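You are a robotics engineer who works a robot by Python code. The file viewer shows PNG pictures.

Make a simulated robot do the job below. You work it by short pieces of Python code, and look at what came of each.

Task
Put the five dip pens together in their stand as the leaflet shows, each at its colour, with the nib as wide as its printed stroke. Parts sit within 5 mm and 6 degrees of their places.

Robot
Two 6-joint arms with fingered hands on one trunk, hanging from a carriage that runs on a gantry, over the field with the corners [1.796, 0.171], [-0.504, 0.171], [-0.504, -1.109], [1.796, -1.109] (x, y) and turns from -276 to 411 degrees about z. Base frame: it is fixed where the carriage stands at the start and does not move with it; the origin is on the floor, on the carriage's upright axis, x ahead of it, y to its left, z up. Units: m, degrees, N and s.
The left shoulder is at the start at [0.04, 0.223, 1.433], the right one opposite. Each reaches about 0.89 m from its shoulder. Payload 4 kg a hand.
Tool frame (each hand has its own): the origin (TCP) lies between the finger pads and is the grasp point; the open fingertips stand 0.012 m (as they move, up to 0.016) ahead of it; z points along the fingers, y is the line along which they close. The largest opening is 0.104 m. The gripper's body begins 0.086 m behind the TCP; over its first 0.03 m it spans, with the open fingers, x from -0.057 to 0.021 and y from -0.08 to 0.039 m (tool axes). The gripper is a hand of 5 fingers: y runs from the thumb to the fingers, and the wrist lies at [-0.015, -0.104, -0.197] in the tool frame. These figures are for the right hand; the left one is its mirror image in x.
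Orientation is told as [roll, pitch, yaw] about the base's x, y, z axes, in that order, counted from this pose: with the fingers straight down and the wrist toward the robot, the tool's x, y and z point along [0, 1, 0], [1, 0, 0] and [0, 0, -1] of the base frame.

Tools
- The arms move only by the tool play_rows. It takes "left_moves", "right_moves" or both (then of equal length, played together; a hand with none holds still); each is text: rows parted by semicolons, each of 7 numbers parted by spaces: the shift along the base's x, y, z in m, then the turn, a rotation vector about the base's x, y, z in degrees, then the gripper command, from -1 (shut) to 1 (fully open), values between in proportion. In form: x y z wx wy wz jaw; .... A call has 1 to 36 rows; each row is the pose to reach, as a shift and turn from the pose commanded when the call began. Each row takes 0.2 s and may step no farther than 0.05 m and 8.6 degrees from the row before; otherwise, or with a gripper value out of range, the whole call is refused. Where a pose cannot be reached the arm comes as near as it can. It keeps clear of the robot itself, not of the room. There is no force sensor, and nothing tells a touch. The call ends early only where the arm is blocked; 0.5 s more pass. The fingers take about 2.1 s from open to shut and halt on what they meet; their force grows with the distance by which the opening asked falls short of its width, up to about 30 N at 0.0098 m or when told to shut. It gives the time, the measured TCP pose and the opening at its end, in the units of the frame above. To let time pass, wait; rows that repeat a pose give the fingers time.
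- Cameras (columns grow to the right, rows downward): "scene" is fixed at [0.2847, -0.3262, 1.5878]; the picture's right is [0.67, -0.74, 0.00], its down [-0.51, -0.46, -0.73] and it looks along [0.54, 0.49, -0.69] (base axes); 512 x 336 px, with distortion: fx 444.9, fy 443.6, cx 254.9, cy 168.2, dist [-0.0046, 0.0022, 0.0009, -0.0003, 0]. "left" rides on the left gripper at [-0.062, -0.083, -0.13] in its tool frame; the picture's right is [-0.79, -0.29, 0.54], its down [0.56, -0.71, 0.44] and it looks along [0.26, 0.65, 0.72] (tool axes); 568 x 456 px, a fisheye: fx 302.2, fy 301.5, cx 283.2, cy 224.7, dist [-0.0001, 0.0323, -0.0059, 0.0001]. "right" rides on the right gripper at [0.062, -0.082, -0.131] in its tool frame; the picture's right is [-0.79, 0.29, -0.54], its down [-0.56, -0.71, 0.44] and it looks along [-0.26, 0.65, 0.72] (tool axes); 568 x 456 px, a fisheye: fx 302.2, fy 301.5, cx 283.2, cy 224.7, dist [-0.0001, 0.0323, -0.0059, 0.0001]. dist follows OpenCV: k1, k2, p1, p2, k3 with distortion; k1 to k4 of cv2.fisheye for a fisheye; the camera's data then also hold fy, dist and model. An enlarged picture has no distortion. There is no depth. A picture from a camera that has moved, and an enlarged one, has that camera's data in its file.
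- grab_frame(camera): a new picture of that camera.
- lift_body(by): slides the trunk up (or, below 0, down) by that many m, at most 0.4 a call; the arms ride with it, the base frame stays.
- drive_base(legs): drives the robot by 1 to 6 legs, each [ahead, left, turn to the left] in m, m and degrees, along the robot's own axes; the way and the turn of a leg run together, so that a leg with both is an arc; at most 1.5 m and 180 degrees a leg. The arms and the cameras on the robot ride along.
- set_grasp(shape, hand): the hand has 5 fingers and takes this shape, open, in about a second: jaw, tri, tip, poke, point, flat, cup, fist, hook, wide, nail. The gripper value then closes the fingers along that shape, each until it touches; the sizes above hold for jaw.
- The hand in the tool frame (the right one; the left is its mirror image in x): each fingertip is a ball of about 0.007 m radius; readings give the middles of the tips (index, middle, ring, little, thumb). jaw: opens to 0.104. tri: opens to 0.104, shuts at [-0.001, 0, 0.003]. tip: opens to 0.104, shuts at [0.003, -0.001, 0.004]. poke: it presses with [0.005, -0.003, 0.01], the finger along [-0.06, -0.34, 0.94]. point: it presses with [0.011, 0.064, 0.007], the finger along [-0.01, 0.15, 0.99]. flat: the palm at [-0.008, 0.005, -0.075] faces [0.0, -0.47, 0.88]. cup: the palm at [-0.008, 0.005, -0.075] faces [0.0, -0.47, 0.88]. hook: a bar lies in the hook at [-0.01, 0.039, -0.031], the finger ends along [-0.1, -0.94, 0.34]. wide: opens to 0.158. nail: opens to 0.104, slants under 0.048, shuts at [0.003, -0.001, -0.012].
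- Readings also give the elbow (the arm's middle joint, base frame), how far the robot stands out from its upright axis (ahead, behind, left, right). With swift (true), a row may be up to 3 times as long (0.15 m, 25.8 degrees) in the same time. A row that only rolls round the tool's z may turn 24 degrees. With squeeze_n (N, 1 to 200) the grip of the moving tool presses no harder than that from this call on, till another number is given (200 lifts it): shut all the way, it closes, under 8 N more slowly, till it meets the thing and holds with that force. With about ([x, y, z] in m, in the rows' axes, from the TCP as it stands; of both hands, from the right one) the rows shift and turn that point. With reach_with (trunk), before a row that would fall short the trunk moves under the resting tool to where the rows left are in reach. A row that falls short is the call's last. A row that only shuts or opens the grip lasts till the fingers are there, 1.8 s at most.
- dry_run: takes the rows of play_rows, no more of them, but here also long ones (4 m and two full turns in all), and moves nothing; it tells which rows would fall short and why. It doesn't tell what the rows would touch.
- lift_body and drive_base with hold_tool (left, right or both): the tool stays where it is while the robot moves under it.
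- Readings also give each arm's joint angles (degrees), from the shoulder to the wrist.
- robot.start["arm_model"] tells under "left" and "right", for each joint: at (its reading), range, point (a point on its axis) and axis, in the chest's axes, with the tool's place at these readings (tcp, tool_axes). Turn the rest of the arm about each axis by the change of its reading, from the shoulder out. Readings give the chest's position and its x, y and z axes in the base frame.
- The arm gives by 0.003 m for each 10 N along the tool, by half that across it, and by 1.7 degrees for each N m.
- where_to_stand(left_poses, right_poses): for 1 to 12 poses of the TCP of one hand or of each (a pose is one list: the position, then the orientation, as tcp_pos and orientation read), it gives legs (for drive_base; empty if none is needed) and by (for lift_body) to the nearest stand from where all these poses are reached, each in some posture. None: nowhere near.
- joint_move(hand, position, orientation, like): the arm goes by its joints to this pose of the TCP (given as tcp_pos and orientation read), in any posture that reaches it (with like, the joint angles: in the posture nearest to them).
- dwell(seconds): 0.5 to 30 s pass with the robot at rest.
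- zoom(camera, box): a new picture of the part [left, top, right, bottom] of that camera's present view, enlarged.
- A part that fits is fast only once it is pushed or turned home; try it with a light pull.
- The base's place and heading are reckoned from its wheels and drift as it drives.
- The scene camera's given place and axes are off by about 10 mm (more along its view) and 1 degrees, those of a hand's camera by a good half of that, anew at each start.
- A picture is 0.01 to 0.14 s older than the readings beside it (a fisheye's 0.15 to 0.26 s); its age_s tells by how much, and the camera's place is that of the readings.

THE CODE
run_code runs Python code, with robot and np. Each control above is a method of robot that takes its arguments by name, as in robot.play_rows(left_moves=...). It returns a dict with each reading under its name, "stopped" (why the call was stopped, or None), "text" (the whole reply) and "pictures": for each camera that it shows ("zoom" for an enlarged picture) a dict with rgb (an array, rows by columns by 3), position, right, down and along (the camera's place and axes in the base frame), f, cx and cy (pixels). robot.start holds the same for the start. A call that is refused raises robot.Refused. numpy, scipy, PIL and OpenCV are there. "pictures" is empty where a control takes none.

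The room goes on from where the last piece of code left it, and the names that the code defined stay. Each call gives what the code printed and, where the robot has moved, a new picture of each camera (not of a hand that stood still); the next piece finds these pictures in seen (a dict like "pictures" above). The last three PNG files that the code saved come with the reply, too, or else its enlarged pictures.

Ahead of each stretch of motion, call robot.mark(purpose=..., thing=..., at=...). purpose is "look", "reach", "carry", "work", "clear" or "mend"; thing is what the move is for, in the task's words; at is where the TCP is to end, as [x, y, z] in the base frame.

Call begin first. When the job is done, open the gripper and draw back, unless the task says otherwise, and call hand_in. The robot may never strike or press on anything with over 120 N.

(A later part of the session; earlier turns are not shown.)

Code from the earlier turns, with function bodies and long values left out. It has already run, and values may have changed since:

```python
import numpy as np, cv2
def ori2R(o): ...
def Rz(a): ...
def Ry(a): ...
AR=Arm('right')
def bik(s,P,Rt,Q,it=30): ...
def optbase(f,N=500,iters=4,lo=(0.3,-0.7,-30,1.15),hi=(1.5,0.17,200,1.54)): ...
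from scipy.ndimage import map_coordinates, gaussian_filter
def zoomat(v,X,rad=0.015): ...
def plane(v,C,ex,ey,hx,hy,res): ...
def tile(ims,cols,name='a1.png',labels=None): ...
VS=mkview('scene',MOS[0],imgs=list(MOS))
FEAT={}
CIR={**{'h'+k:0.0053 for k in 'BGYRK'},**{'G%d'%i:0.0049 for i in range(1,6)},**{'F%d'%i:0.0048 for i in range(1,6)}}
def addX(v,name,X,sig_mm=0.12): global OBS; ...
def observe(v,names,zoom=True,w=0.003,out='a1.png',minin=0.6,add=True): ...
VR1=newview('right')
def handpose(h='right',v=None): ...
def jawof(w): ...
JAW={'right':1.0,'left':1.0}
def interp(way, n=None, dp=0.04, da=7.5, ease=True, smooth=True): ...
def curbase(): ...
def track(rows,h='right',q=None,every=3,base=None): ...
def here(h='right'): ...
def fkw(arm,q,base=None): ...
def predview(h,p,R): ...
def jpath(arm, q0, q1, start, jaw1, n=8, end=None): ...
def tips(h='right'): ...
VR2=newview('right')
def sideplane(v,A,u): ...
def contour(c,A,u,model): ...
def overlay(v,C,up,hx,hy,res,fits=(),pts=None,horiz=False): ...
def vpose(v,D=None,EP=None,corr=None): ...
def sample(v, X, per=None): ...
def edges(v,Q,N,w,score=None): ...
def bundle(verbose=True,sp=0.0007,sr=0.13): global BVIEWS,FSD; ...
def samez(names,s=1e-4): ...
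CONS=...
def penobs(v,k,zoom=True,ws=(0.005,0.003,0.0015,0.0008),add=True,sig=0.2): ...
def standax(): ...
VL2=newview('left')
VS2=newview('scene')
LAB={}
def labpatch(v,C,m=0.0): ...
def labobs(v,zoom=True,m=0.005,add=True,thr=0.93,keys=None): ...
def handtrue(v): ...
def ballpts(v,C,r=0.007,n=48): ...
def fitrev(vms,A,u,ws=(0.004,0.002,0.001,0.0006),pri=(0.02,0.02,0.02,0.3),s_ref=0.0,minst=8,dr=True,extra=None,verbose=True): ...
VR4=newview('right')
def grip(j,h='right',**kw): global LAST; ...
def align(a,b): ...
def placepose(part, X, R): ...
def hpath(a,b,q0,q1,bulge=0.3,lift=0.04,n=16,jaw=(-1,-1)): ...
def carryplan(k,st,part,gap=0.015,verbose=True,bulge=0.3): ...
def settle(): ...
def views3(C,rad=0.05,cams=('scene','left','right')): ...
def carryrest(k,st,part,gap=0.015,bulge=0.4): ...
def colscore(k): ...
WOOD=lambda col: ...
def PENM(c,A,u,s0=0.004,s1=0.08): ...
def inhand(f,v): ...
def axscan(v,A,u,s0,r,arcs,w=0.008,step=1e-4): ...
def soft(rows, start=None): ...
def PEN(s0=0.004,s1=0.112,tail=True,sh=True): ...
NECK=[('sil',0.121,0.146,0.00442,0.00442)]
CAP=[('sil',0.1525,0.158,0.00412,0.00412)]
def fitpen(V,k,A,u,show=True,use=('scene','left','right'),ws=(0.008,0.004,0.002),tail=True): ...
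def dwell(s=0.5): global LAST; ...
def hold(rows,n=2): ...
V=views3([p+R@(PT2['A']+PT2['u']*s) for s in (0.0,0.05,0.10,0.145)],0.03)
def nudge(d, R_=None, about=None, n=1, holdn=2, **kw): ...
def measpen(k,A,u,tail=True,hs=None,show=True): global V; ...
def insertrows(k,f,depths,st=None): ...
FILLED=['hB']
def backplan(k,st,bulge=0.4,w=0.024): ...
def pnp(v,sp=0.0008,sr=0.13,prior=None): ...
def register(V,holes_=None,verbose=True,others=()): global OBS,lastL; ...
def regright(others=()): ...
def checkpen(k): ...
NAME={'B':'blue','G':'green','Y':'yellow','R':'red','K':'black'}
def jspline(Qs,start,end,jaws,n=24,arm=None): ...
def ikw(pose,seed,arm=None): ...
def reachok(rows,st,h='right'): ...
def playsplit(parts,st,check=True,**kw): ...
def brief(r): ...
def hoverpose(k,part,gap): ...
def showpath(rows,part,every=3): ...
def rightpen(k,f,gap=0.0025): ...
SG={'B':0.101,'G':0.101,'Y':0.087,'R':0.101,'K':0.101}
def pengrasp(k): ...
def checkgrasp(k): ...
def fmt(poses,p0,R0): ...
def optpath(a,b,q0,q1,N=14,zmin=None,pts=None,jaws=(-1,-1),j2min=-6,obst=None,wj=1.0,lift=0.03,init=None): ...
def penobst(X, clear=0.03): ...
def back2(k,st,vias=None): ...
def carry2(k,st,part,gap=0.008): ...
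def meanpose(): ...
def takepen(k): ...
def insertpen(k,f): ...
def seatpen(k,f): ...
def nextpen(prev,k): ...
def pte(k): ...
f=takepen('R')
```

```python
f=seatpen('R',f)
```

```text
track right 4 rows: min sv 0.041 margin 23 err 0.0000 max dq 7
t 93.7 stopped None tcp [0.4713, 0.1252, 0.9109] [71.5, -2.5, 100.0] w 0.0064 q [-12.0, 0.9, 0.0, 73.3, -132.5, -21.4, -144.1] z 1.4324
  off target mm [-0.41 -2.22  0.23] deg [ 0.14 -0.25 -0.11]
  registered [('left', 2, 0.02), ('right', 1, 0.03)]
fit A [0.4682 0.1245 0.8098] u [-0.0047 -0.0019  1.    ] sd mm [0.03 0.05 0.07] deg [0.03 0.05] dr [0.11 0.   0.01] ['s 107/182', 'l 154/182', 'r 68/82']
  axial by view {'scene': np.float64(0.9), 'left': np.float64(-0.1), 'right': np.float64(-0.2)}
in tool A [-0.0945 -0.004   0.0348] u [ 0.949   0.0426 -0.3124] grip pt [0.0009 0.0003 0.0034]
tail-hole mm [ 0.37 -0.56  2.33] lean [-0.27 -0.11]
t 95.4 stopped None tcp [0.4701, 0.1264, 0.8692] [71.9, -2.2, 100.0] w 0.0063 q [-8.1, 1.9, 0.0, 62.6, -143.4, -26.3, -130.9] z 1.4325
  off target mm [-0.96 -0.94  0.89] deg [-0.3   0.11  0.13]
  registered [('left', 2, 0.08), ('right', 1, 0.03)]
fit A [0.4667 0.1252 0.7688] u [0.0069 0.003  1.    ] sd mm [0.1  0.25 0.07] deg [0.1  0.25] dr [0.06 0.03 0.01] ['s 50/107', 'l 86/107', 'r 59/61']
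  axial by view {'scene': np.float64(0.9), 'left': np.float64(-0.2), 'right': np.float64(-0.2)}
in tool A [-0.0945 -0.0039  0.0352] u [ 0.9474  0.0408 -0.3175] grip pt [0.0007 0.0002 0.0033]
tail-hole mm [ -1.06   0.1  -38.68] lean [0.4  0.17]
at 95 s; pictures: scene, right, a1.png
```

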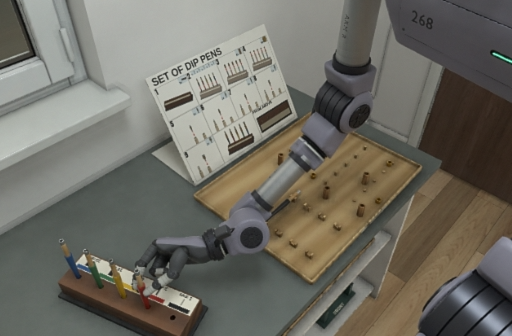

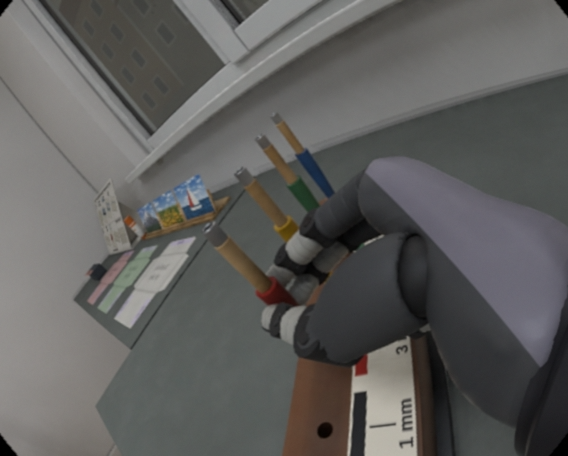

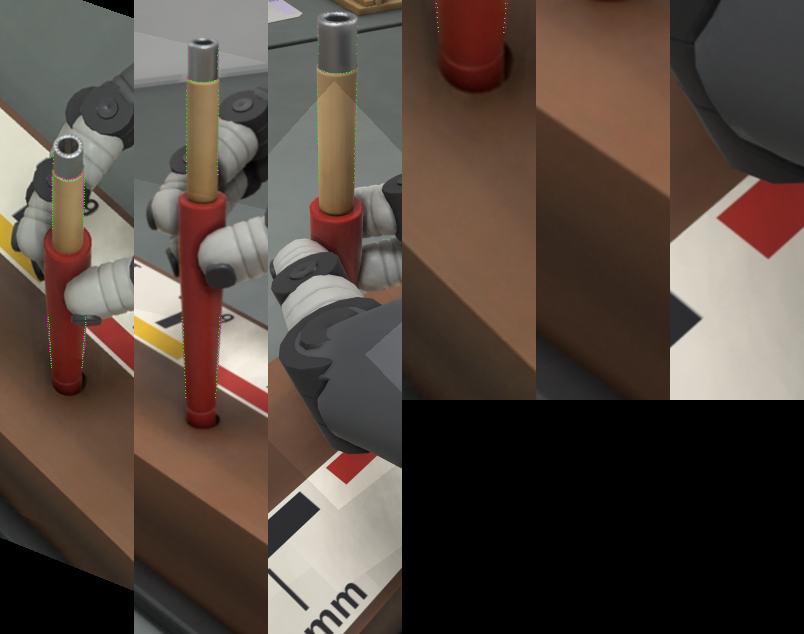

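```python
vg=nextpen('R','K')
```

```text
7 [0.607 0.172 0.892] [ -29.   -3.   87.  -89.  -26. -149.] 0.0 0.036 elb [ 1.05 -0.01  1.12] w [0.78 0.05 0.98]
   15 [0.738 0.194 0.88 ] [ -42.   -4.  114.  -21.  -45. -160.] 0.0 0.073 elb [ 1.11 -0.03  1.16] w [0.85 0.1  1.05]
   23 [0.838 0.15  0.841] [ -50.   26.  122.   42.  -59. -124.] 0.0 0.071 elb [1.16 0.14 1.21] w [0.89 0.19 1.06]
   30 [0.878 0.124 0.783] [ -44.   29.  106.   70.  -59. -125.] 0.0 0.072 elb [1.14 0.16 1.2 ] w [0.91 0.23 0.98]
track right 31 rows: min sv 0.035 margin 11 err 0.0000 max dq 9
t 97.0 stopped None tcp [0.4702, 0.1264, 0.8687] [71.8, -2.2, 100.0] w 0.0292 q [-8.1, 1.9, 0.0, 62.5, -143.4, -26.3, -131.0] z 1.4324
  tips [[0.0073, 0.0209, 0.0036], [-0.0103, 0.0214, 0.0035], [0.0002, -0.0222, 0.003]]
t 98.0 stopped None tcp [0.5108, 0.1326, 0.8889] [71.8, -2.2, 100.0] w 0.0284 q [-15.9, 3.8, 0.0, 72.9, -138.7, -24.1, -134.1] z 1.4324
  off target mm [1.07 0.26 0.23] deg [-0.08 -0.17 -0.03]
t 104.3 stopped None tcp [0.879, 0.1252, 0.7815] [-14.8, -0.1, -88.9] w 0.0246 q [-44.1, 29.2, 0.0, 105.3, 70.1, -59.1, -125.0] z 1.4324
  off target mm [-0.1  -1.82  0.15] deg [ 0.01 -0.14  0.3 ]
  registered [('right', 3, 0.17)]
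off grasp mm [ 0.2 -0.5 -0.5]
at 104 s; pictures: scene, right, a1.png
```

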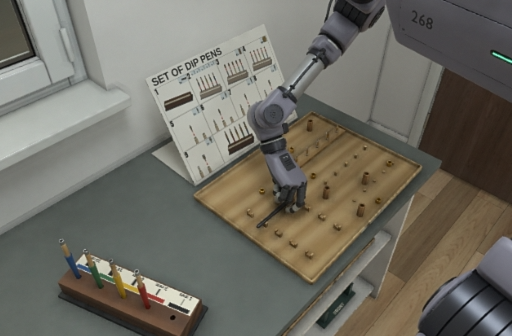

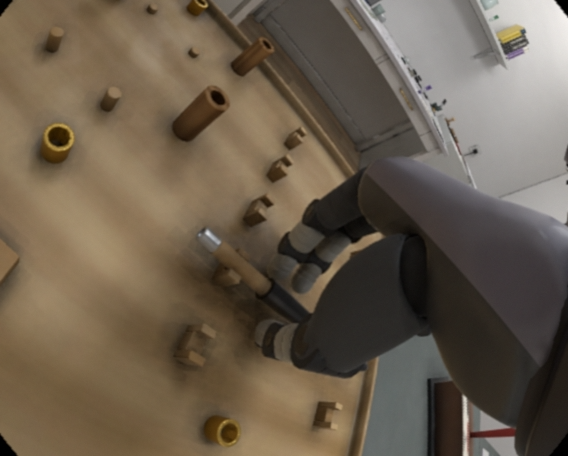

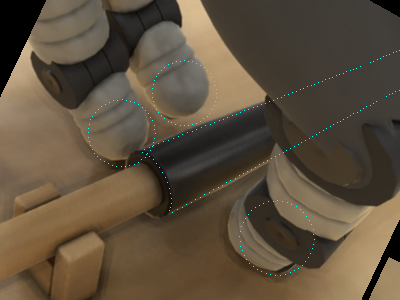

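```python
sa,sf=standax();zl=FEAT['lY'][2]
LAB2={}
def lp(v,C,hx,hy): 
    sa,sf=standax();return plane(v,C,sa,-sf,hx,hy,2e-4).astype(np.float32)
def addpatch(n,C,hx,hy):
    C=np.array(C);C[2]=zl;FEAT[n]=C;LAB2[n]=(lp(VS2,C,hx,hy),hx,hy);addX(VS,n,C,0.1)
for k in 'KRYGB':
    h=FEAT['h'+k]
    addpatch('t'+k,h+sf*0.047,0.016,0.0065)
    addpatch('s'+k,h+sf*0.028,0.012,0.0065)
for i,(k,sg) in enumerate([('K',-1),('K',1),('R',1),('Y',1),('G',1),('B',1)]): addpatch('e%d'%i,FEAT['h'+k]+sa*sg*(0.0255 if i in(0,5) else 0.028)+sf*0.021,0.0045 if i in(0,5) else 0.009,0.008)
tile([t[0].astype(np.uint8) for t in LAB2.values()],8,'a2.png')
def labobs(v,zoom=True,m=0.004,add=True,thr=0.955,keys=None):
    sa,sf=standax();out={}
    if zoom:
        for k in 'KRYGB': zoomat(v,FEAT['l'+k]+sf*0.004,0.036)
    for n,(T,hx,hy) in LAB2.items():
        im=lp(v,FEAT[n],hx+m,hy+m)
        if (im.sum(2)==0).mean()>0.1: continue
        cc=cv2.matchTemplate(gaussian_filter(im.mean(2),2),gaussian_filter(T.mean(2),2),cv2.TM_CCOEFF_NORMED);j,i=np.unravel_index(cc.argmax(),cc.shape)
        if cc.max()<thr or min(i,j)<1 or j>cc.shape[0]-2 or i>cc.shape[1]-2: continue
        sub=lambda a,b,c:0.5*(a-c)/(a-2*b+c)
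        X=FEAT[n]+sa*((i+sub(*cc[j,i-1:i+2]))*2e-4-m)+sf*((j+sub(*cc[j-1:j+2,i]))*2e-4-m)
        out[n]=(X,round(float(cc.max()),3))
        if add: addX(v,n,X,0.12)
    return out
for v in (VR2,VL2,VR1):
    print({n:((x-FEAT[n])*1e3).round(2)[:2].tolist() for n,(x,c) in labobs(v,False).items()})
CONS.append(samez(list(LAB)+list(LAB2)))
_cs=colscore
def colscore(k): return (lambda col:-np.minimum(col.max(-1),85)*2.0) if k=='K' else _cs(k)
f=takepen('K')
```

```text
{'sK': [-0.04, -0.05], 'sR': [-0.08, -0.07], 'sY': [-0.03, -0.01], 'sG': [-0.08, -0.03], 'e0': [-0.0, -0.05], 'e1': [-0.06, -0.04], 'e2': [0.03, -0.1], 'e3': [-0.05, -0.03]}
{'tK': [0.08, 0.08], 'sK': [0.01, 0.05], 'tR': [0.11, 0.17], 'sR': [0.07, 0.14], 'tY': [-0.04, -0.14], 'sY': [0.01, -0.12], 'tG': [0.01, -0.13], 'sG': [0.05, -0.01], 'tB': [0.08, 0.03], 'sB': [0.08, 0.02], 'e0': [0.03, 0.03], 'e1': [0.04, 0.09], 'e2': [-0.04, -0.15], 'e3': [-0.03, -0.09], 'e4': [0.03, 0.03], 'e5': [0.04, 0.09]}
{'sY': [0.05, -0.12], 'sG': [-0.01, -0.04], 'sB': [-0.1, -0.02], 'e1': [-0.09, -0.01], 'e2': [0.06, -0.17], 'e3': [-0.0, -0.08], 'e4': [-0.05, -0.03], 'e5': [-0.13, 0.06]}
track right 32 rows: min sv 0.033 margin 11 err 0.0000 max dq 9
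t 105.8 stopped None tcp [0.8789, 0.125, 0.7812] [-14.8, -0.1, -88.9] w 0.0065 q [-44.0, 29.1, 0.0, 105.3, 70.0, -59.1, -125.0] z 1.4324
  tips [[0.0059, 0.0105, 0.0039], [-0.0104, 0.0098, 0.0028], [-0.0014, -0.0118, 0.0017]]
t 112.4 stopped None tcp [0.4868, 0.0733, 0.9163] [67.8, -4.1, 104.5] w 0.0065 q [-17.2, -3.9, 0.0, 80.0, -135.3, -17.5, -151.1] z 1.4324
  off target mm [-1.29 -1.18  1.27] deg [-0.29  0.01  0.09]
  registered [('left', 5, 0.08), ('right', 3, 0.05)]
fit A [0.4928 0.0718 0.8161] u [-0.0652 -0.0093  0.9978] sd mm [0.04 0.07 0.07] deg [0.04 0.07] dr [ 0.    0.01 -0.01] ['s 48/182', 'l 165/182', 'r 60/82']
  axial by view {'scene': np.float64(0.0), 'left': np.float64(0.2), 'right': np.float64(0.4)}
in tool A [-0.0942 -0.0088  0.0333] u [ 0.9453  0.0777 -0.3169] grip pt [ 0.0008 -0.001   0.0014]
tail-hole mm [ 6.17 -0.59  8.61] lean [-3.74 -0.53]
at 112 s; pictures: scene, right, a2.png, a1.png
```

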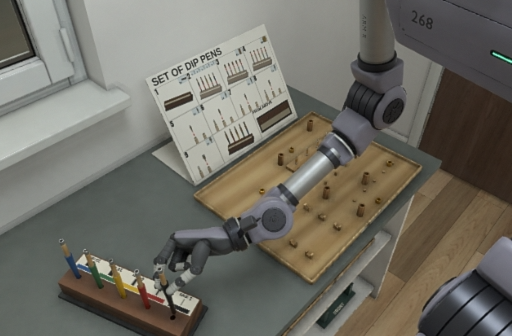

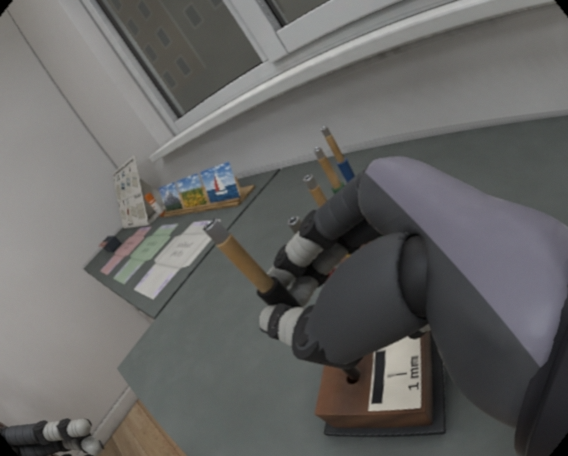

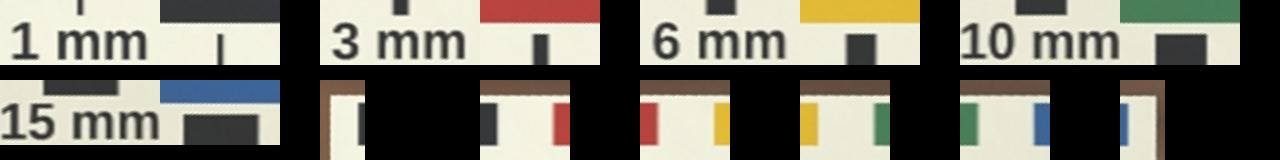

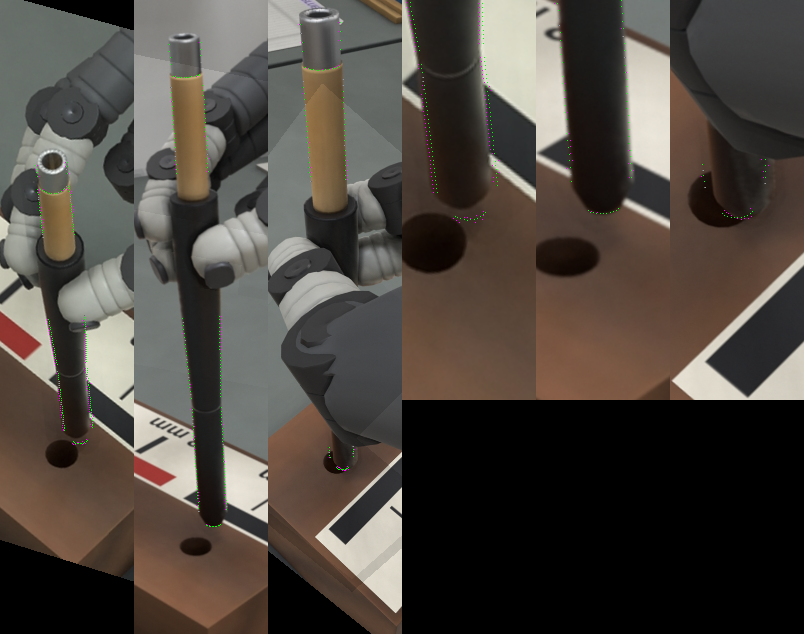

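```python
def refit(V,A,u,k,tail=True):
    vms=[]
    for c in V:
        m=NECK+CAP+[('cir',0.1499,0.00442,[(-54,54)])]
        if c!='right': m=m+PEN(0.004,0.075,False,False)
        else: m=m+PEN(0.004,0.008,False,False)
        m=m+[('cir',0.0,0.0032,[(-45,45)])]*2
        vms.append((V[c],m))
    f=fitrev(vms,A,u,ws=(0.001,0.0007,0.0005),s_ref=0.08,minst=5)
    tile([overlay(V[c],f['A']+f['u']*0.15,(0,0,1),0.01,0.02,1.5e-4,[f]) for c in V]+[overlay(V[c],f['A'],(0,0,1),0.01,0.02,1.5e-4,[f]) for c in V],6)
    f['hand']=inhand(f,V['right']);print('tail-hole mm',((f['A']-FEAT['h'+k])*1e3).round(2),'lean',np.degrees(f['u'][:2]).round(2));return f
top=f['A']+0.16*f['u'];A=f['A']+[0.0002,0.0018,-0.0003]
f=refit(V,A,top-A,'K')
```

```text
fit A [0.4933 0.0728 0.8162] u [-0.0691 -0.0164  0.9975] sd mm [0.03 0.05 0.07] deg [0.03 0.05] dr [-0.02  0.02  0.02] ['s 44/193', 'l 156/193', 'r 79/89']
in tool A [-0.0945 -0.008   0.0326] u [ 0.9474  0.0718 -0.3119] grip pt [ 0.0007 -0.0008  0.0013]
tail-hole mm [6.69 0.4  8.69] lean [-3.96 -0.94]
at 112 s; pictures: a1.png
```

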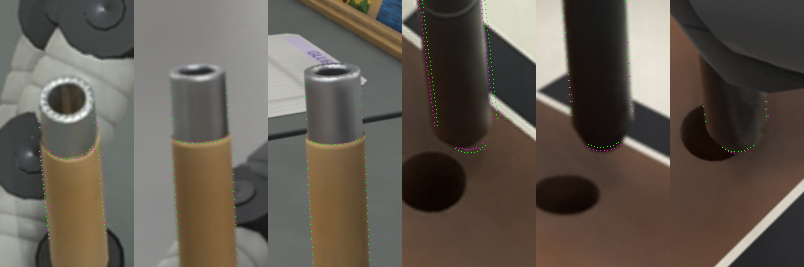

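```python
v=V['scene']
print({n:((x-FEAT[n])*1e3).round(2)[:2].tolist() for n,(x,c) in labobs(v,True,add=False).items()})
print({n:((g['C']-FEAT[n])*1e3).round(2)[:2].tolist() for n,g in observe(v,['hK'],add=False,out=None).items()})
for c in ('left','right'): print(c,[o['name'] for o in V[c]['obs']],V[c]['corr'])
tile([plane(W,FEAT['hY']+sf*0.012,sa,-sf,0.16,0.05,3.2e-4) for W in (VS2,v)],1)
```

```text
{'tK': [0.03, 0.03], 'sK': [0.02, 0.02], 'sR': [-0.0, -0.01], 'e0': [0.07, 0.1]}
{'hK': [0.05, 0.12]}
left ['hK', 'tK', 'sK', 'sR', 'e0'] [-0.0009 -0.0002 -0.0011  0.0003  0.0004 -0.0004]
right ['tK', 'sK', 'e0'] [ 0.0011 -0.0014 -0.001   0.0007  0.0008 -0.0003]
at 112 s; pictures: a1.png
```

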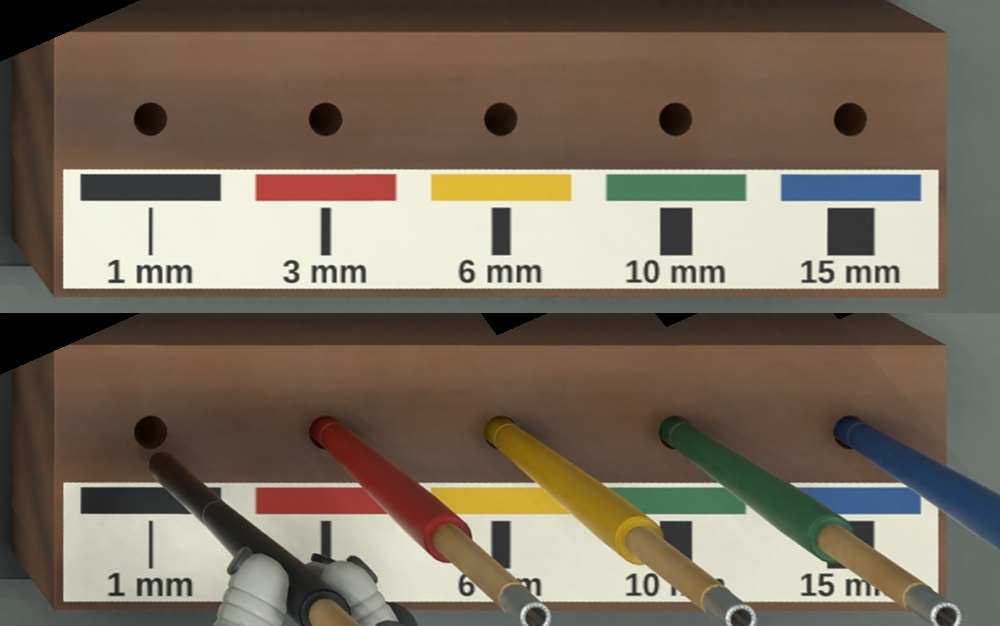

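```python
st=handtrue(V['right']);E=placepose(f['hand'],FEAT['hK']+[0,0,0.0035],st[1])
WR=hold(interp([(*st,-1),(*E,-1)],n=2,ease=False),3);track(WR,every=0)
playsplit([(None,WR)],st)
A=FEAT['hK']+[0,0,0.0035];u=np.array([0,0,1.])
V=views3([A+u*s for s in (0.0,0.05,0.10,0.145)],0.03);register(V,holes_=[])
f=fitpen(V,'K',A,u,ws=(0.003,0.002),show=False);f=refit(V,f['A'],f['u'],'K')
```

```text
track right 5 rows: min sv 0.043 margin 19 err 0.0000 max dq 7
t 113.5 stopped None tcp [0.4903, 0.0739, 0.9119] [71.6, -4.1, 104.0] w 0.0065 q [-16.4, -2.3, 0.0, 77.4, -144.7, -20.8, -137.9] z 1.4324
  off target mm [ 1.2  -0.15 -0.74] deg [-0.05 -0.3  -0.06]
  registered [('left', 4, 0.08), ('right', 3, 0.02)]
fit A [0.4872 0.0736 0.8105] u [ 0.0051 -0.0135  0.9999] sd mm [0.03 0.05 0.06] deg [0.04 0.05] dr [0.02 0.03 0.  ] ['s 82/182', 'l 154/182', 'r 64/82']
  axial by view {'scene': np.float64(0.4), 'left': np.float64(-0.5), 'right': np.float64(-0.5)}
fit A [0.4872 0.0736 0.8105] u [ 0.005  -0.0135  0.9999] sd mm [0.03 0.04 0.06] deg [0.03 0.04] dr [0.02 0.02 0.01] ['s 94/193', 'l 160/193', 'r 67/89']
in tool A [-0.0945 -0.0066  0.033 ] u [ 0.9465  0.0558 -0.3177] grip pt [ 0.0006 -0.001   0.0011]
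tail-hole mm [0.51 1.24 2.98] lean [ 0.29 -0.77]
at 114 s; pictures: scene, right, a1.png
```

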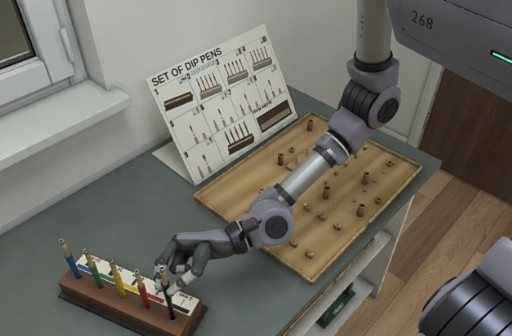

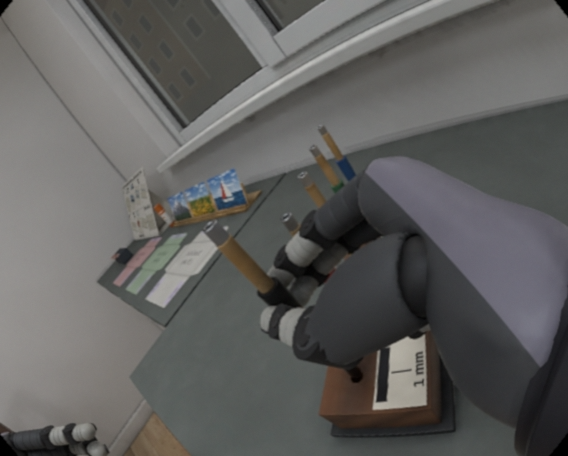

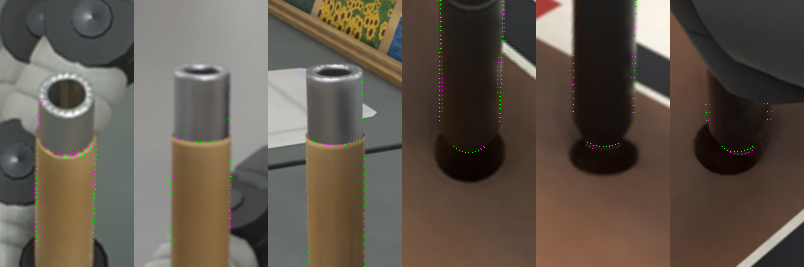

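```python
WR,st=insertrows('K',f,[-0.002,0.001,0.005,0.013,0.024,0.034,0.0393])
playsplit([(('carry','black pen holder'),hold(WR,2))],st)
f=measpen('K',FEAT['hK']-[0,0,0.0385],np.array([0,0,1.]),tail=False)
```

```text
t 115.4 stopped None tcp [0.4869, 0.0747, 0.87] [71.4, -3.7, 104.0] w 0.0066 q [-12.2, -1.4, 0.0, 66.5, -151.8, -26.0, -128.8] z 1.4325
  off target mm [-1.38  1.27  0.35] deg [ 0.38 -0.02 -0.02]
  registered [('left', 2, 0.02), ('right', 1, 0.01)]
fit A [0.4858 0.0721 0.7689] u [0.0013 0.0131 0.9999] sd mm [0.11 0.22 0.1 ] deg [0.12 0.22] dr [0.03 0.04 0.  ] ['s 72/107', 'l 80/107', 'r 48/61']
  axial by view {'scene': np.float64(0.4), 'left': np.float64(-0.1), 'right': np.float64(-0.4)}
in tool A [-0.0937 -0.0085  0.0331] u [ 0.9433  0.0741 -0.3237] grip pt [ 0.0011 -0.0011  0.0005]
tail-hole mm [ -0.82  -0.31 -38.63] lean [0.07 0.75]
at 115 s; pictures: scene, right, a1.png
```

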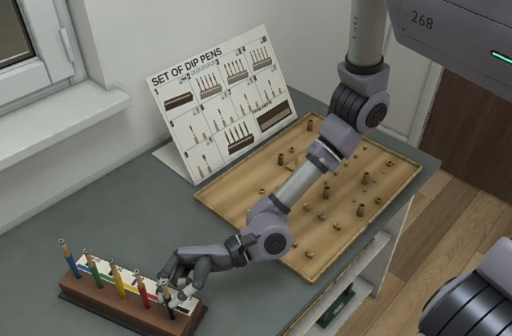

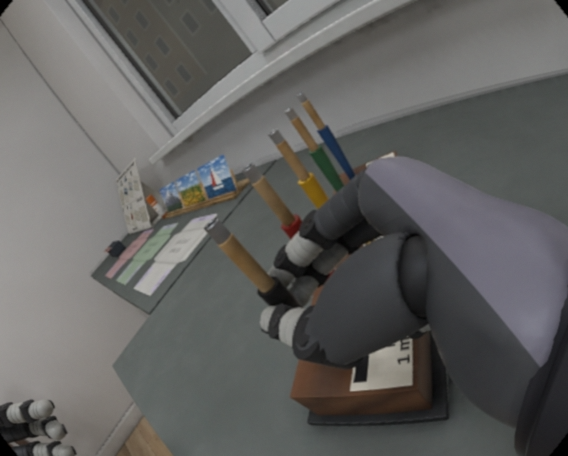

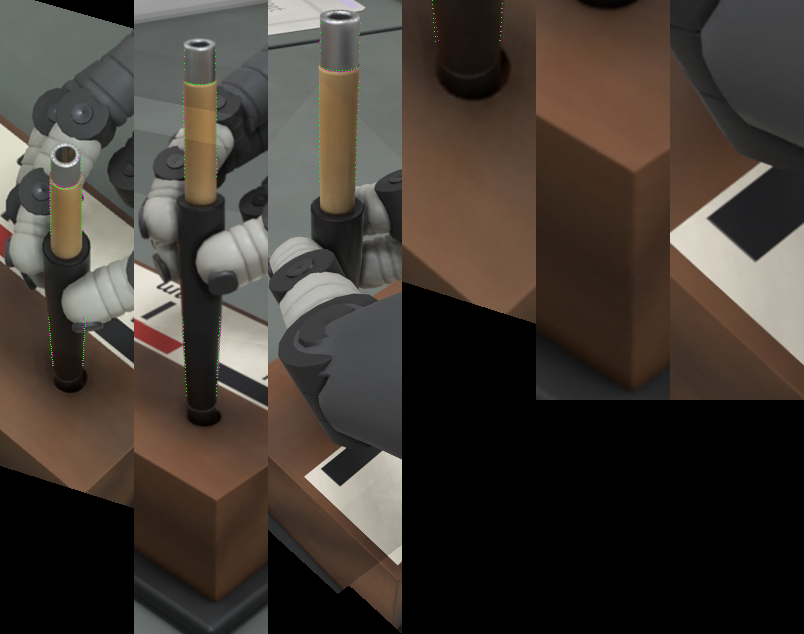

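```python
ez=np.array([0,0,1.])
for k in ['G1','G2','G3','G4','G5','F1','F2','F3','F4','F5','N1','N5']: print(k,FEAT[k],(FSD[k]*1e3).round(1))
ims=[]
for v,k in ((VR4,'G3'),(VR4,'G5'),(vg,'G3'),(vg,'F3'),(VR4,'F5'),(vg,'F2')):
    C=FEAT[k];L=0.036 if k[0]=='G' else 0.012;r0=0.0084 if k[0]=='G' else 0.007
    ts,g=axscan(v,C,ez,-L,r0,[(-45,45)],0.005)
    f_=fitrev([(v,[('sil',-L+0.003,-0.002,r0,r0)])],C,ez,ws=(0.001,0.001,0.0006),pri=(1e-4,1e-4,1e-4,1e-4),verbose=False)
    d=f_['dbg'][0];print(k,'bottom',round((-L+ts[g.argmax()])*1e3,1),'r',np.round((np.median(np.linalg.norm((d[1]+d[2]*d[3][:,None]-C)[:,:2],axis=1)[d[4]]))*1e3,2))
    ims.append(overlay(v,C-ez*L/2,ez,0.013,0.024,1.3e-4,[f_],pts=contour(vpose(v)[0],C,ez,[('cir',-L,r0,[(-80,80)]),('cir',0,r0,[(0,350)]),('cir',0,CIR[k],[(0,350)])])[0]))
tile(ims,6)
tile([plane(VS,[1.07,0.13,0.765],[1,0,0],[0,1,0],0.21,0.2,4.5e-4)],1,'a2.png')
```

```text
G1 [1.1703 0.2749 0.7996] [1.2 1.1 0.8]
G2 [0.9941 0.2384 0.7997] [0.9 0.8 0.8]
G3 [0.9776 0.0714 0.7997] [0.8 0.7 0.8]
G4 [1.0914 0.0282 0.7996] [1.  0.9 0.8]
G5 [ 0.9881 -0.0253  0.7996] [0.9 0.8 0.8]
F1 [1.0559 0.2503 0.7771] [1.1 1.  0.9]
F2 [0.877  0.1998 0.777 ] [0.7 0.6 0.8]
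F3 [1.0136 0.1399 0.7771] [1.  0.9 0.9]
F4 [1.1974 0.0176 0.7771] [1.3 1.2 0.9]
F5 [ 1.0553 -0.0354  0.7771] [1.  0.9 0.8]
N1 [1.016  0.2012 0.7756] [2.5 1.4 2. ]
N5 [1.2087 0.2042 0.775 ] [3.6 1.8 2.4]
G3 bottom -33.0 r 8.19
G5 bottom -33.8 r 8.15
G3 bottom -32.9 r 8.21
F3 bottom -11.0 r 6.91
F5 bottom -11.6 r 6.97
F2 bottom -10.8 r 6.93
at 115 s; pictures: a1.png, a2.png
```

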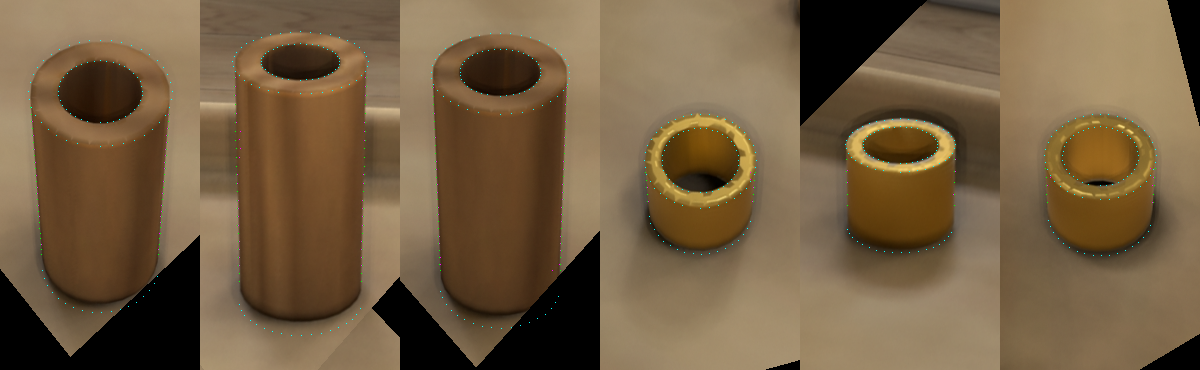

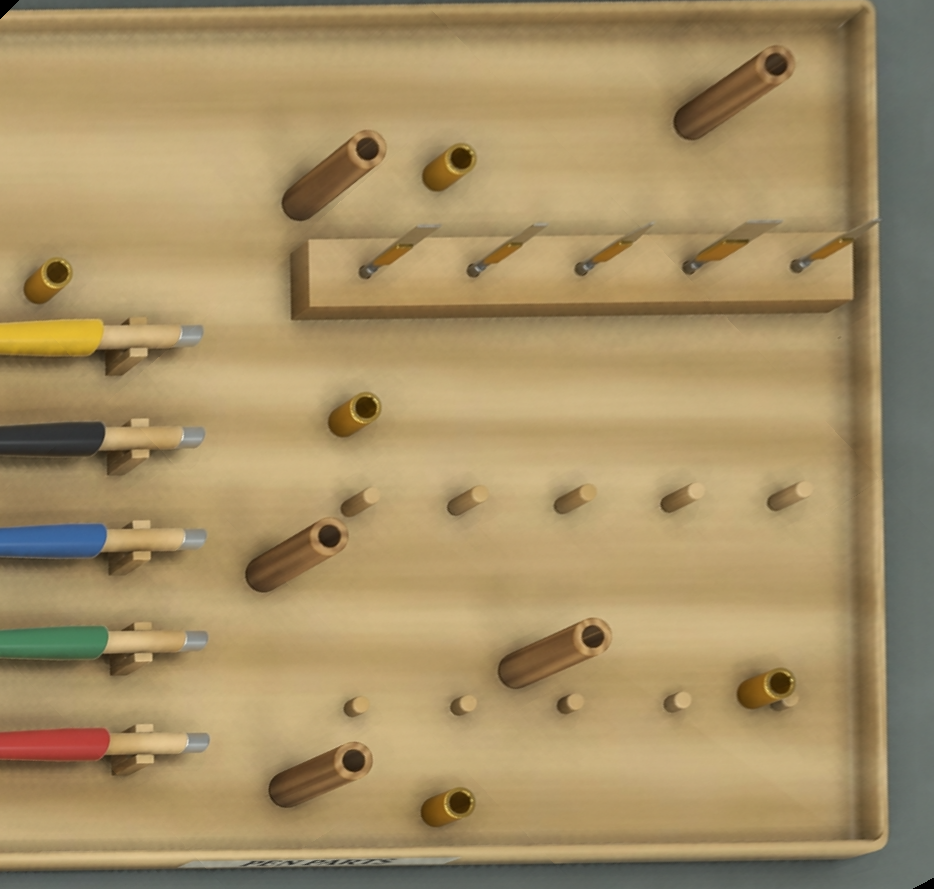

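```python
ZF=0.7656
def handspheres(w):
    y=w/2+0.007;S=[]
    for x in (0.0068,-0.0102):
        S+=[(x,y,0.0037,0.0072),(x,y+0.011,-0.008,0.009),(x,y+0.017,-0.018,0.008),(x,y+0.022,-0.028,0.0095),(x,0.037,-0.07,0.012)]
    S+=[(0,-y,0.003,0.0072),(0,-y-0.007,-0.016,0.0095),(0,-y-0.012,-0.03,0.009),(0,-y-0.017,-0.045,0.013),(0,-0.042,-0.08,0.02)]
    S+=[(-0.028,0.028,-0.025,0.009),(-0.027,0.014,-0.028,0.008),(-0.027,0.002,-0.034,0.009),(-0.047,0.02,-0.037,0.009),(-0.044,0,-0.042,0.009),(0.062,-0.082,-0.135,0.03)]
    return np.array(S)
CYL={**{k:(*FEAT[k][:2],0.0082,0.7996) for k in ['G1','G2','G3','G4','G5']},**{k:(*FEAT[k][:2],0.007,0.7772) for k in ['F1','F2','F3','F4','F5']}}
for i in range(5):
    CYL['P%d'%i]=(1.018+0.048*i,0.102+0.0008*i,0.004,0.778);CYL['p%d'%i]=(1.019+0.048*i,0.0114+0.0008*i,0.004,0.771);CYL['N%d'%(i+1)]=(1.017+0.048*i,0.2013+0.0008*i,0.007,0.812)
    for x in (0.795,0.912): CYL['r%d%d'%(i,x*10)]=(x,-0.011+0.045*i,0.009,0.783)
BOX=[((0.991,0.185),(1.236,0.22),0.775),((0.74,-0.062),(1.25,-0.049),0.777),((1.241,-0.06),(1.252,0.325),0.777),((0.74,0.312),(1.25,0.325),0.777),((0.74,-0.06),(0.752,0.325),0.777)]
def trayclear(p,R,w,skip=(),S=None):
    S=handspheres(w) if S is None else S;X=p+S[:,:3]@R.T;r=S[:,3];d=[]
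    for k,(x,y,rr,z) in CYL.items():
        if k in skip: continue
        d.append((np.hypot(np.maximum(np.hypot(X[:,0]-x,X[:,1]-y)-rr,0),np.maximum(X[:,2]-z,0))-r).min())
    for lo,hi,z in BOX:
        e=np.maximum(np.maximum(np.array(lo)-X[:,:2],X[:,:2]-hi),0);d.append((np.hypot(np.linalg.norm(e,axis=1),np.maximum(X[:,2]-z,0))-r).min())
    d.append((((0.335-X[:,1])*0.88+(X[:,2]-0.76)*0.475)-r).min())
    return min(d)
GS=['G1','G2','G3','G4','G5'];FS=['F1','F2','F3','F4','F5']
YP=np.arange(-15,241,15);OKY={}
for k in GS+FS:
    z=0.7956 if k[0]=='G' else 0.777;w=0.028 if k[0]=='G' else 0.024
    cl=[trayclear(np.array([*FEAT[k][:2],z]),ori2R([0,0,y]),w,skip=[k]+(GS if k[0]=='F' else [])) for y in YP]
    OKY[k]=[y for y,c in zip(YP,cl) if c>0.004];print(k,np.round(np.array(cl)*1e3).astype(int))
def sscore(arm,B,L,seed):
    P=[];R=[]
    LP=np.array([l[1] for l in L],float);LR=np.array([l[2] for l in L])
    for b in B:
        Rb=Rz(b[2]);o=np.array([b[0],b[1],b[3]]);P.append((LP-o)@Rb);R.append(Rb.T@LR)
    P=np.concatenate(P);R=np.concatenate(R)
    Q,e,sv,Ps=bik(arm,P,R,np.tile(np.array(seed,float),(len(P),1)),it=20)
    mar=np.minimum(Q-arm.rng[:,0],arm.rng[:,1]-Q).min(1)
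    sc=np.where(e<2e-3,np.minimum(np.minimum(mar/12,sv/0.04),(Q[:,1]+11)/5),-e*10)
    sc=np.where(np.sign(Q[:,4])==np.sign(seed[4]),sc,np.minimum(sc,-0.1))
    return sc.reshape(len(B),len(L))
def phasef(keys,zs,yi):
    def f(B,det=False):
        out=[]
        for k in keys:
            z=0.7956 if k[0]=='G' else 0.777
            a=sscore(AR,B,[('gp',(*FEAT[k][:2],z+dz),ori2R([0,0,y])) for y in OKY[k] for dz in (0,0.045)],(-30,12,72,-25,-50,40)).reshape(len(B),-1,2).min(2);out.append(a.max(1))
            if det: print(k,{int(y):round(float(s),1) for y,s in zip(OKY[k],a[0]) if s>0.5})
        for k in 'KYB':
            a=sscore(AR,B,[('gi',(*FEAT['h'+k][:2],z),ori2R([0,0,y])) for y in yi for z in zs],(12,0,70,10,-60,-20)).reshape(len(B),-1,2).min(2);out.append(a.max(1))
            if det: print(k,{int(y):round(float(s),1) for y,s in zip(yi,a[0])})
        return np.min(out,0)
    return f
lo=(0.7,-0.5,120,1.35);hi=(1.2,0.0,220,1.54)
f=phasef(GS+FS,(0.913,0.975),(160,175,190,205))
B,S=optbase(f,N=250,iters=6,lo=lo,hi=hi);print(B[0],S[0],B[7],S[7]);f(B[:1],True);BG=B[0]
```

```text
G1 [19 22 22 18 16 14 14 15 13 13 14 16 19 24 28 24 20 17]
G2 [ 0  0  6 10 13 12 11  8  2 -1  1  7 14 18 17 13 11 10]
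G3 [26 23 21 20 20 20 21 24 28 34 28 24 23 23 22 23 23 25]
G4 [14 14 15 15 15 17 19 22 19 16 15 15 15 14 14 14 14 14]
G5 [10 13 17 13 11  9  9  9  9  9 11 13 17 15 12  9  8  8]
F1 [-7 -5 -2  3 10  7  5  0 -1  3 10 14 18 16 10  5  2  1]
F2 [-2  3 10 13 18 22 24 19 13  8  6  7 10 16 22 28 29 24]
F3 [15 20 23 17 13  9  4  5  3  8  5 -4 -1  4  9 17 12  5]
F4 [-3 -2 -3 -2  1  4  8 10  7  3  0 -3 -4 -3 -1  2  3  7]
F5 [-7 -4  1 -3 -7 -7 -7 -7 -7 -7 -7 -3  1  0 -5 -7 -7 -7]
Traceback (most recent call last):
  File "code92", line 55, in <module>
    B,S=optbase(f,N=250,iters=6,lo=lo,hi=hi);print(B[0],S[0],B[7],S[7]);f(B[:1],True);BG=B[0]
        ~~~~~~~^^^^^^^^^^^^^^^^^^^^^^^^^^^^^
  File "code12", line 24, in optbase
    B=rng.uniform(lo,hi,(N,4));S=f(B)
                                 ~^^^
  File "code92", line 46, in f
    a=sscore(AR,B,[('gp',(*FEAT[k][:2],z+dz),ori2R([0,0,y])) for y in OKY[k] for dz in (0,0.045)],(-30,12,72,-25,-50,40)).reshape(len(B),-1,2).min(2);out.append(a.max(1))
      ~~~~~~^^^^^^^^^^^^^^^^^^^^^^^^^^^^^^^^^^^^^^^^^^^^^^^^^^^^^^^^^^^^^^^^^^^^^^^^^^^^^^^^^^^^^^^^^^^^^^^^^^^^^^^^^^^^^
  File "code92", line 34, in sscore
    Rb=Rz(b[2]);o=np.array([b[0],b[1],b[3]]);P.append((LP-o)@Rb);R.append(Rb.T@LR)
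                                                       ~~^~
ValueError: operands could not be broadcast together with shapes (0,) (3,)
at 115 s; pictures: none, as the robot has not moved
```

```python
BOX[1]=((0.74,-0.062),(1.25,-0.053),0.777)
def tipspheres(w):
    S=handspheres(w);S=np.delete(S,[5,6,7,8],0);S[:4,0]=[0.004,0.006,0.007,0.008]
    return np.r_[S,[(-0.01,0.03,-0.022,0.0095),(-0.01,0.015,-0.025,0.008),(-0.01,0.002,-0.032,0.009)]]
for k in FS:
    cl=[trayclear(np.array([*FEAT[k][:2],0.777]),ori2R([0,0,y]),0.024,skip=[k]+GS,S=tipspheres(0.024)) for y in YP]
    OKY[k]=[y for y,c in zip(YP,cl) if c>0.003];print(k,np.round(np.array(cl)*1e3).astype(int))
    cl=[trayclear(np.array([*FEAT[k][:2],0.777]),ori2R([0,0,y]),0.022,skip=[k]+GS) for y in YP];print('  tri',np.round(np.array(cl)*1e3).astype(int))
for keys in (GS+FS,GS,FS):
    f=phasef(keys,(0.913,0.975),(160,175,190,205))
    B,S=optbase(f,N=250,iters=6,lo=lo,hi=hi);print(keys,B[0],S[0],B[7],S[7]);f(B[:1],True)
```

```text
F1 [-7 -5 -2  3 10  7  5  0 -1  3 10 14 18 17 11  5  2  1]
  tri [-7 -5 -2  3 10  8  6  0 -1  3 10 14 18 16 10  5  2  1]
F2 [ 8 10 10 13 18 22 24 19 13  8  6  7 10 16 22 28 32 27]
  tri [-1  4 10 13 18 22 24 19 13  9  7  7 11 16 22 28 29 24]
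F3 [18 21 23 18 13  8  3  7  8  8  5 -4 -1  4  9 19 13  6]
  tri [14 20 23 18 13  9  5  6  4  8  5 -4 -1  4  9 17 12  5]
F4 [-4 -2  1  5  8 12 13 10  7  3  0 -3 -4 -3 -1  2  6  9]
  tri [-3 -2 -4 -3  0  3  7  9  6  3 -1 -3 -4 -4 -2  2  4  7]
F5 [ 9 10  5  1 -3 -6 -7 -7 -7 -6 -3  1  5  5  0 -3 -6 -7]
  tri [-4  0  5  1 -2 -5 -7 -7 -7 -5 -2  1  6  4 -1 -4 -7 -7]
['G1', 'G2', 'G3', 'G4', 'G5', 'F1', 'F2', 'F3', 'F4', 'F5'] [  0.7804  -0.3516 140.3743   1.4407] 0.9548629804236035 [  0.7783  -0.3528 140.1006   1.4395] 0.943329889623897
G1 {-15: 0.7, 0: 1.3, 15: 1.7, 30: 1.9, 45: 1.6, 60: 1.0}
G2 {15: 2.2, 30: 2.3, 45: 2.4, 60: 2.1, 75: 1.6, 90: 1.1, 165: 1.0, 180: 1.1, 195: 0.8}
G3 {-15: 0.6, 0: 1.1, 15: 1.8, 30: 2.3, 45: 1.9, 60: 1.5, 75: 1.2, 90: 0.9, 105: 0.6, 195: 0.8, 210: 1.2, 225: 1.6, 240: 1.7}
G4 {0: 1.2, 15: 1.0, 30: 0.7, 240: 0.6}
G5 {-15: 0.9, 0: 1.5, 15: 1.8, 30: 1.4, 45: 1.1, 60: 0.8, 225: 0.6, 240: 0.9}
F1 {45: 2.1, 60: 1.7, 75: 1.1, 150: 0.9}
F2 {-15: 0.8, 0: 1.2, 15: 1.7, 30: 2.4, 45: 2.4, 60: 2.2, 75: 1.8, 90: 1.5, 105: 1.2, 120: 1.0, 135: 1.0, 150: 0.9, 165: 1.0, 180: 1.2, 195: 1.4, 210: 1.4, 225: 1.2, 240: 1.0}
F3 {-15: 1.2, 0: 1.7, 15: 2.3, 30: 2.4, 45: 2.2, 60: 1.8, 75: 1.4, 90: 0.8, 180: 1.1, 195: 1.3, 210: 1.3, 225: 1.3, 240: 1.3}
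F4 {225: 1.0, 240: 0.9}
F5 {-15: 0.7, 0: 1.4, 15: 1.2}
K {160: -1.5, 175: -0.5, 190: 0.4, 205: 1.0}
Y {160: 1.1, 175: 1.8, 190: 2.0, 205: 1.8}
B {160: 1.0, 175: -0.0, 190: -0.3, 205: -0.5}
['G1', 'G2', 'G3', 'G4', 'G5'] [  0.723   -0.3591 136.0737   1.45  ] 1.2962874213883613 [  0.7186  -0.3587 136.0695   1.4493] 1.2701584186719235
G1 {15: 0.9, 30: 1.3, 45: 1.2, 60: 0.6}
G2 {15: 2.3, 30: 2.4, 45: 2.2, 60: 1.8, 75: 1.3, 90: 0.8, 150: 0.9, 165: 0.8}
G3 {-15: 1.1, 0: 1.6, 15: 2.3, 30: 2.1, 45: 1.8, 60: 1.4, 75: 1.1, 90: 0.8, 165: 0.5, 180: 0.8, 195: 1.2, 210: 1.5, 225: 1.6, 240: 1.6}
G4 {-15: 0.6, 0: 1.2, 15: 1.0, 30: 0.7, 195: 0.7, 210: 0.9, 225: 1.1, 240: 1.3}
G5 {-15: 1.2, 0: 1.9, 15: 1.6, 30: 1.3, 45: 1.0, 60: 0.7, 225: 0.8, 240: 1.1}
K {160: -1.1, 175: -0.1, 190: 0.7, 205: 1.3}
Y {160: 1.3, 175: 1.8, 190: 2.0, 205: 2.0}
B {160: 1.3, 175: 0.4, 190: -0.2, 205: -0.4}
['F1', 'F2', 'F3', 'F4', 'F5'] [  0.7972  -0.3347 143.1117   1.4596] 0.935906871465769 [  0.7919  -0.34   142.7777   1.4548] 0.9156214618962316
F1 {45: 2.0, 60: 1.6, 75: 1.0, 150: 0.9}
F2 {-15: 0.9, 0: 1.3, 15: 1.9, 30: 2.5, 45: 2.4, 60: 2.1, 75: 1.8, 90: 1.4, 105: 1.0, 120: 0.8, 135: 0.9, 150: 0.9, 165: 0.9, 180: 1.1, 195: 1.4, 210: 1.4, 225: 1.2, 240: 1.0}
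F3 {-15: 1.0, 0: 1.9, 15: 2.5, 30: 2.5, 45: 2.1, 60: 1.8, 75: 1.3, 90: 0.8, 180: 1.0, 195: 1.3, 210: 1.3, 225: 1.3, 240: 1.3}
F4 {225: 0.9, 240: 0.8}
F5 {-15: 0.6, 0: 1.4, 15: 1.2}
K {160: -1.5, 175: -0.6, 190: 0.3, 205: 0.9}
Y {160: 1.1, 175: 1.8, 190: 2.0, 205: 1.8}
B {160: 1.0, 175: -0.0, 190: -0.3, 205: -0.5}
at 115 s; pictures: none, as the robot has not moved
```

```python
def phasef2(keys,zs,yi,t=0,ymin=45,pen=0.004):
    def f(B,det=False):
        out=[]
        for k in keys:
            z=0.7956 if k[0]=='G' else 0.777;ys=np.array([y for y in OKY[k]])
            L=[('gp',(*FEAT[k][:2],z+dz),ori2R([0,0,y])@Ry(t)) for y in ys for dz in (0,0.045)]
            a=np.maximum(*[sscore(AR,B,L,sd).reshape(len(B),-1,2).min(2) for sd in ((-30,12,72,-25,-50,40),(-40,15,100,40,-60,-60))])
            out.append((np.minimum(a,1.2)-pen*np.maximum(np.abs(ys-185)-60,0)).max(1))
            if det: print(k,{int(y):round(float(s),1) for y,s in zip(ys,a[0]) if s>0.3})
        for k in 'KYB':
            a=sscore(AR,B,[('gi',(*FEAT['h'+k][:2],z),ori2R([0,0,y])@Ry(t)) for y in yi for z in zs],(12,0,70,10,-60,-20)).reshape(len(B),-1,2).min(2);out.append(a.max(1))
            if det: print(k,{int(y):round(float(s),1) for y,s in zip(yi,a[0])})
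        return np.min(out,0)
    return f
f=phasef2(GS+FS,(0.913,0.975),(145,160,175,190,205,220))
for lo,hi in (((0.85,-0.35,150,1.40),(1.05,-0.1,195,1.54)),((0.95,-0.3,185,1.40),(1.25,0.1,250,1.54)),((0.7,-0.45,125,1.35),(0.9,-0.25,165,1.54))):
    B,S=optbase(f,N=150,iters=5,lo=lo,hi=hi);print(B[0],S[0],B[7],S[7]);f(B[:1],True)
```

```text
[  0.919   -0.1892 164.1929   1.5367] 0.6088295919978558 [  0.9176  -0.1896 163.6011   1.5381] 0.5969535346253958
G1 {0: 0.5, 15: 1.1, 30: 1.3, 45: 1.1, 60: 1.0}
G2 {15: 1.4, 30: 2.1, 45: 2.2, 60: 1.8, 75: 1.5, 90: 1.1, 180: 0.5, 195: 0.7, 210: 1.0, 225: 1.2, 240: 1.3}
G3 {105: 1.0, 120: 1.0, 135: 0.9, 195: 0.6, 210: 0.9, 225: 1.2, 240: 1.5}
G4 {195: 0.4, 210: 0.4, 225: 0.5, 240: 0.6}
G5 {135: 0.7, 195: 0.6, 210: 0.8, 225: 0.9, 240: 1.2}
F1 {45: 1.9, 60: 1.5, 75: 1.1, 180: 0.7, 195: 0.8, 210: 0.6}
F2 {0: 0.5, 15: 1.3, 30: 1.9, 45: 1.8, 60: 1.8, 75: 1.7, 90: 1.3, 105: 1.0, 120: 0.7, 135: 0.4, 165: 0.4, 180: 0.6, 195: 0.8, 210: 1.1, 225: 1.3, 240: 1.5}
F3 {15: 0.9, 30: 1.5, 45: 1.4, 60: 1.4, 75: 1.4, 90: 1.2, 105: 1.0, 180: 0.3, 195: 0.5, 210: 0.8, 225: 1.1, 240: 1.4}
F4 {240: 0.6}
F5 {180: 0.6}
K {145: -1.6, 160: -2.0, 175: -1.4, 190: -0.6, 205: 0.2, 220: 0.8}
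Y {145: 0.3, 160: 0.8, 175: 1.5, 190: 1.9, 205: 1.9, 220: 1.5}
B {145: 1.0, 160: 1.3, 175: 1.0, 190: -0.0, 205: -0.2, 220: -0.5}
[  1.0541  -0.1803 191.4687   1.5266] 0.2817957223776976 [  1.0568  -0.1805 192.5789   1.5272] 0.22906857714151635
G1 {45: 0.6, 60: 0.5}
G2 {30: 0.5, 45: 1.3, 60: 1.8, 75: 1.6, 90: 1.3, 225: 0.9, 240: 1.1}
G3 {-15: 1.1, 135: 0.9, 150: 0.9, 165: 0.8, 210: 0.4, 225: 0.7, 240: 1.0}
G4 {-15: 0.4, 240: 0.3}
G5 {165: 0.5, 180: 0.8, 210: 0.4, 225: 0.9, 240: 1.1}
F1 {45: 1.1, 60: 1.4, 75: 1.3}
F2 {-15: 0.3, 30: 0.8, 45: 1.6, 60: 2.2, 75: 2.2, 90: 1.9, 105: 1.5, 120: 1.2, 135: 0.8, 150: 0.6, 210: 0.4, 225: 0.7, 240: 1.1}
F3 {-15: 0.7, 30: 0.3, 45: 1.0, 60: 1.0, 75: 0.8, 90: 0.9, 105: 1.3, 120: 1.1, 135: 0.9, 210: 0.3, 225: 0.5, 240: 0.8}
F4 {240: 0.3}
F5 {165: 0.5}
K {145: 1.9, 160: 1.8, 175: 1.9, 190: 1.9, 205: 1.9, 220: 1.9}
Y {145: 1.8, 160: 1.7, 175: 1.6, 190: 1.5, 205: 1.3, 220: 0.9}
B {145: 0.1, 160: 0.4, 175: -0.0, 190: -0.3, 205: -0.4, 220: -0.8}
[  0.7505  -0.3881 133.925    1.4081] 0.76 [  0.82    -0.3195 146.1726   1.4792] 0.76
G1 {0: 0.8, 15: 1.4, 30: 1.7, 45: 1.6, 60: 1.1, 75: 0.7, 90: 0.4}
G2 {15: 2.1, 30: 2.3, 45: 2.3, 60: 2.2, 75: 1.8, 90: 1.3, 150: 0.8, 165: 1.1, 180: 0.8}
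G3 {0: 0.8, 15: 1.5, 30: 2.2, 45: 2.2, 60: 1.8, 75: 1.4, 90: 1.0, 105: 0.7, 180: 0.6, 195: 1.0, 210: 1.3, 225: 1.4, 240: 1.5}
G4 {-15: 0.5, 0: 1.4, 15: 1.1, 30: 0.8, 45: 0.4, 210: 0.4, 225: 0.8, 240: 1.1}
G5 {-15: 0.4, 0: 1.0, 15: 1.8, 30: 1.6, 45: 1.3, 60: 0.9, 75: 0.5, 225: 0.7, 240: 1.2}
F1 {45: 2.2, 60: 1.8, 75: 1.3, 135: 0.7, 150: 0.6}
F2 {-15: 0.7, 0: 1.1, 15: 1.7, 30: 2.3, 45: 2.5, 60: 2.3, 75: 2.0, 90: 1.7, 105: 1.5, 120: 1.4, 135: 1.2, 150: 1.2, 165: 1.3, 180: 1.5, 195: 1.4, 210: 1.1, 225: 0.8}
F3 {-15: 1.0, 0: 1.5, 15: 2.1, 30: 2.3, 45: 2.3, 60: 2.0, 75: 1.5, 90: 1.0, 105: 0.4, 135: 0.3, 180: 1.3, 195: 1.3, 210: 1.2, 225: 1.1, 240: 1.0}
F4 {225: 0.8, 240: 0.9}
F5 {-15: 0.9, 0: 1.6, 15: 1.3}
K {145: -1.8, 160: -1.4, 175: -0.5, 190: 0.3, 205: 0.8, 220: 0.7}
Y {145: 0.1, 160: 0.9, 175: 1.5, 190: 1.8, 205: 1.5, 220: 0.6}
B {145: 0.9, 160: -0.0, 175: -0.3, 190: -0.5, 205: -0.7, 220: -0.9}
at 115 s; pictures: none, as the robot has not moved
```

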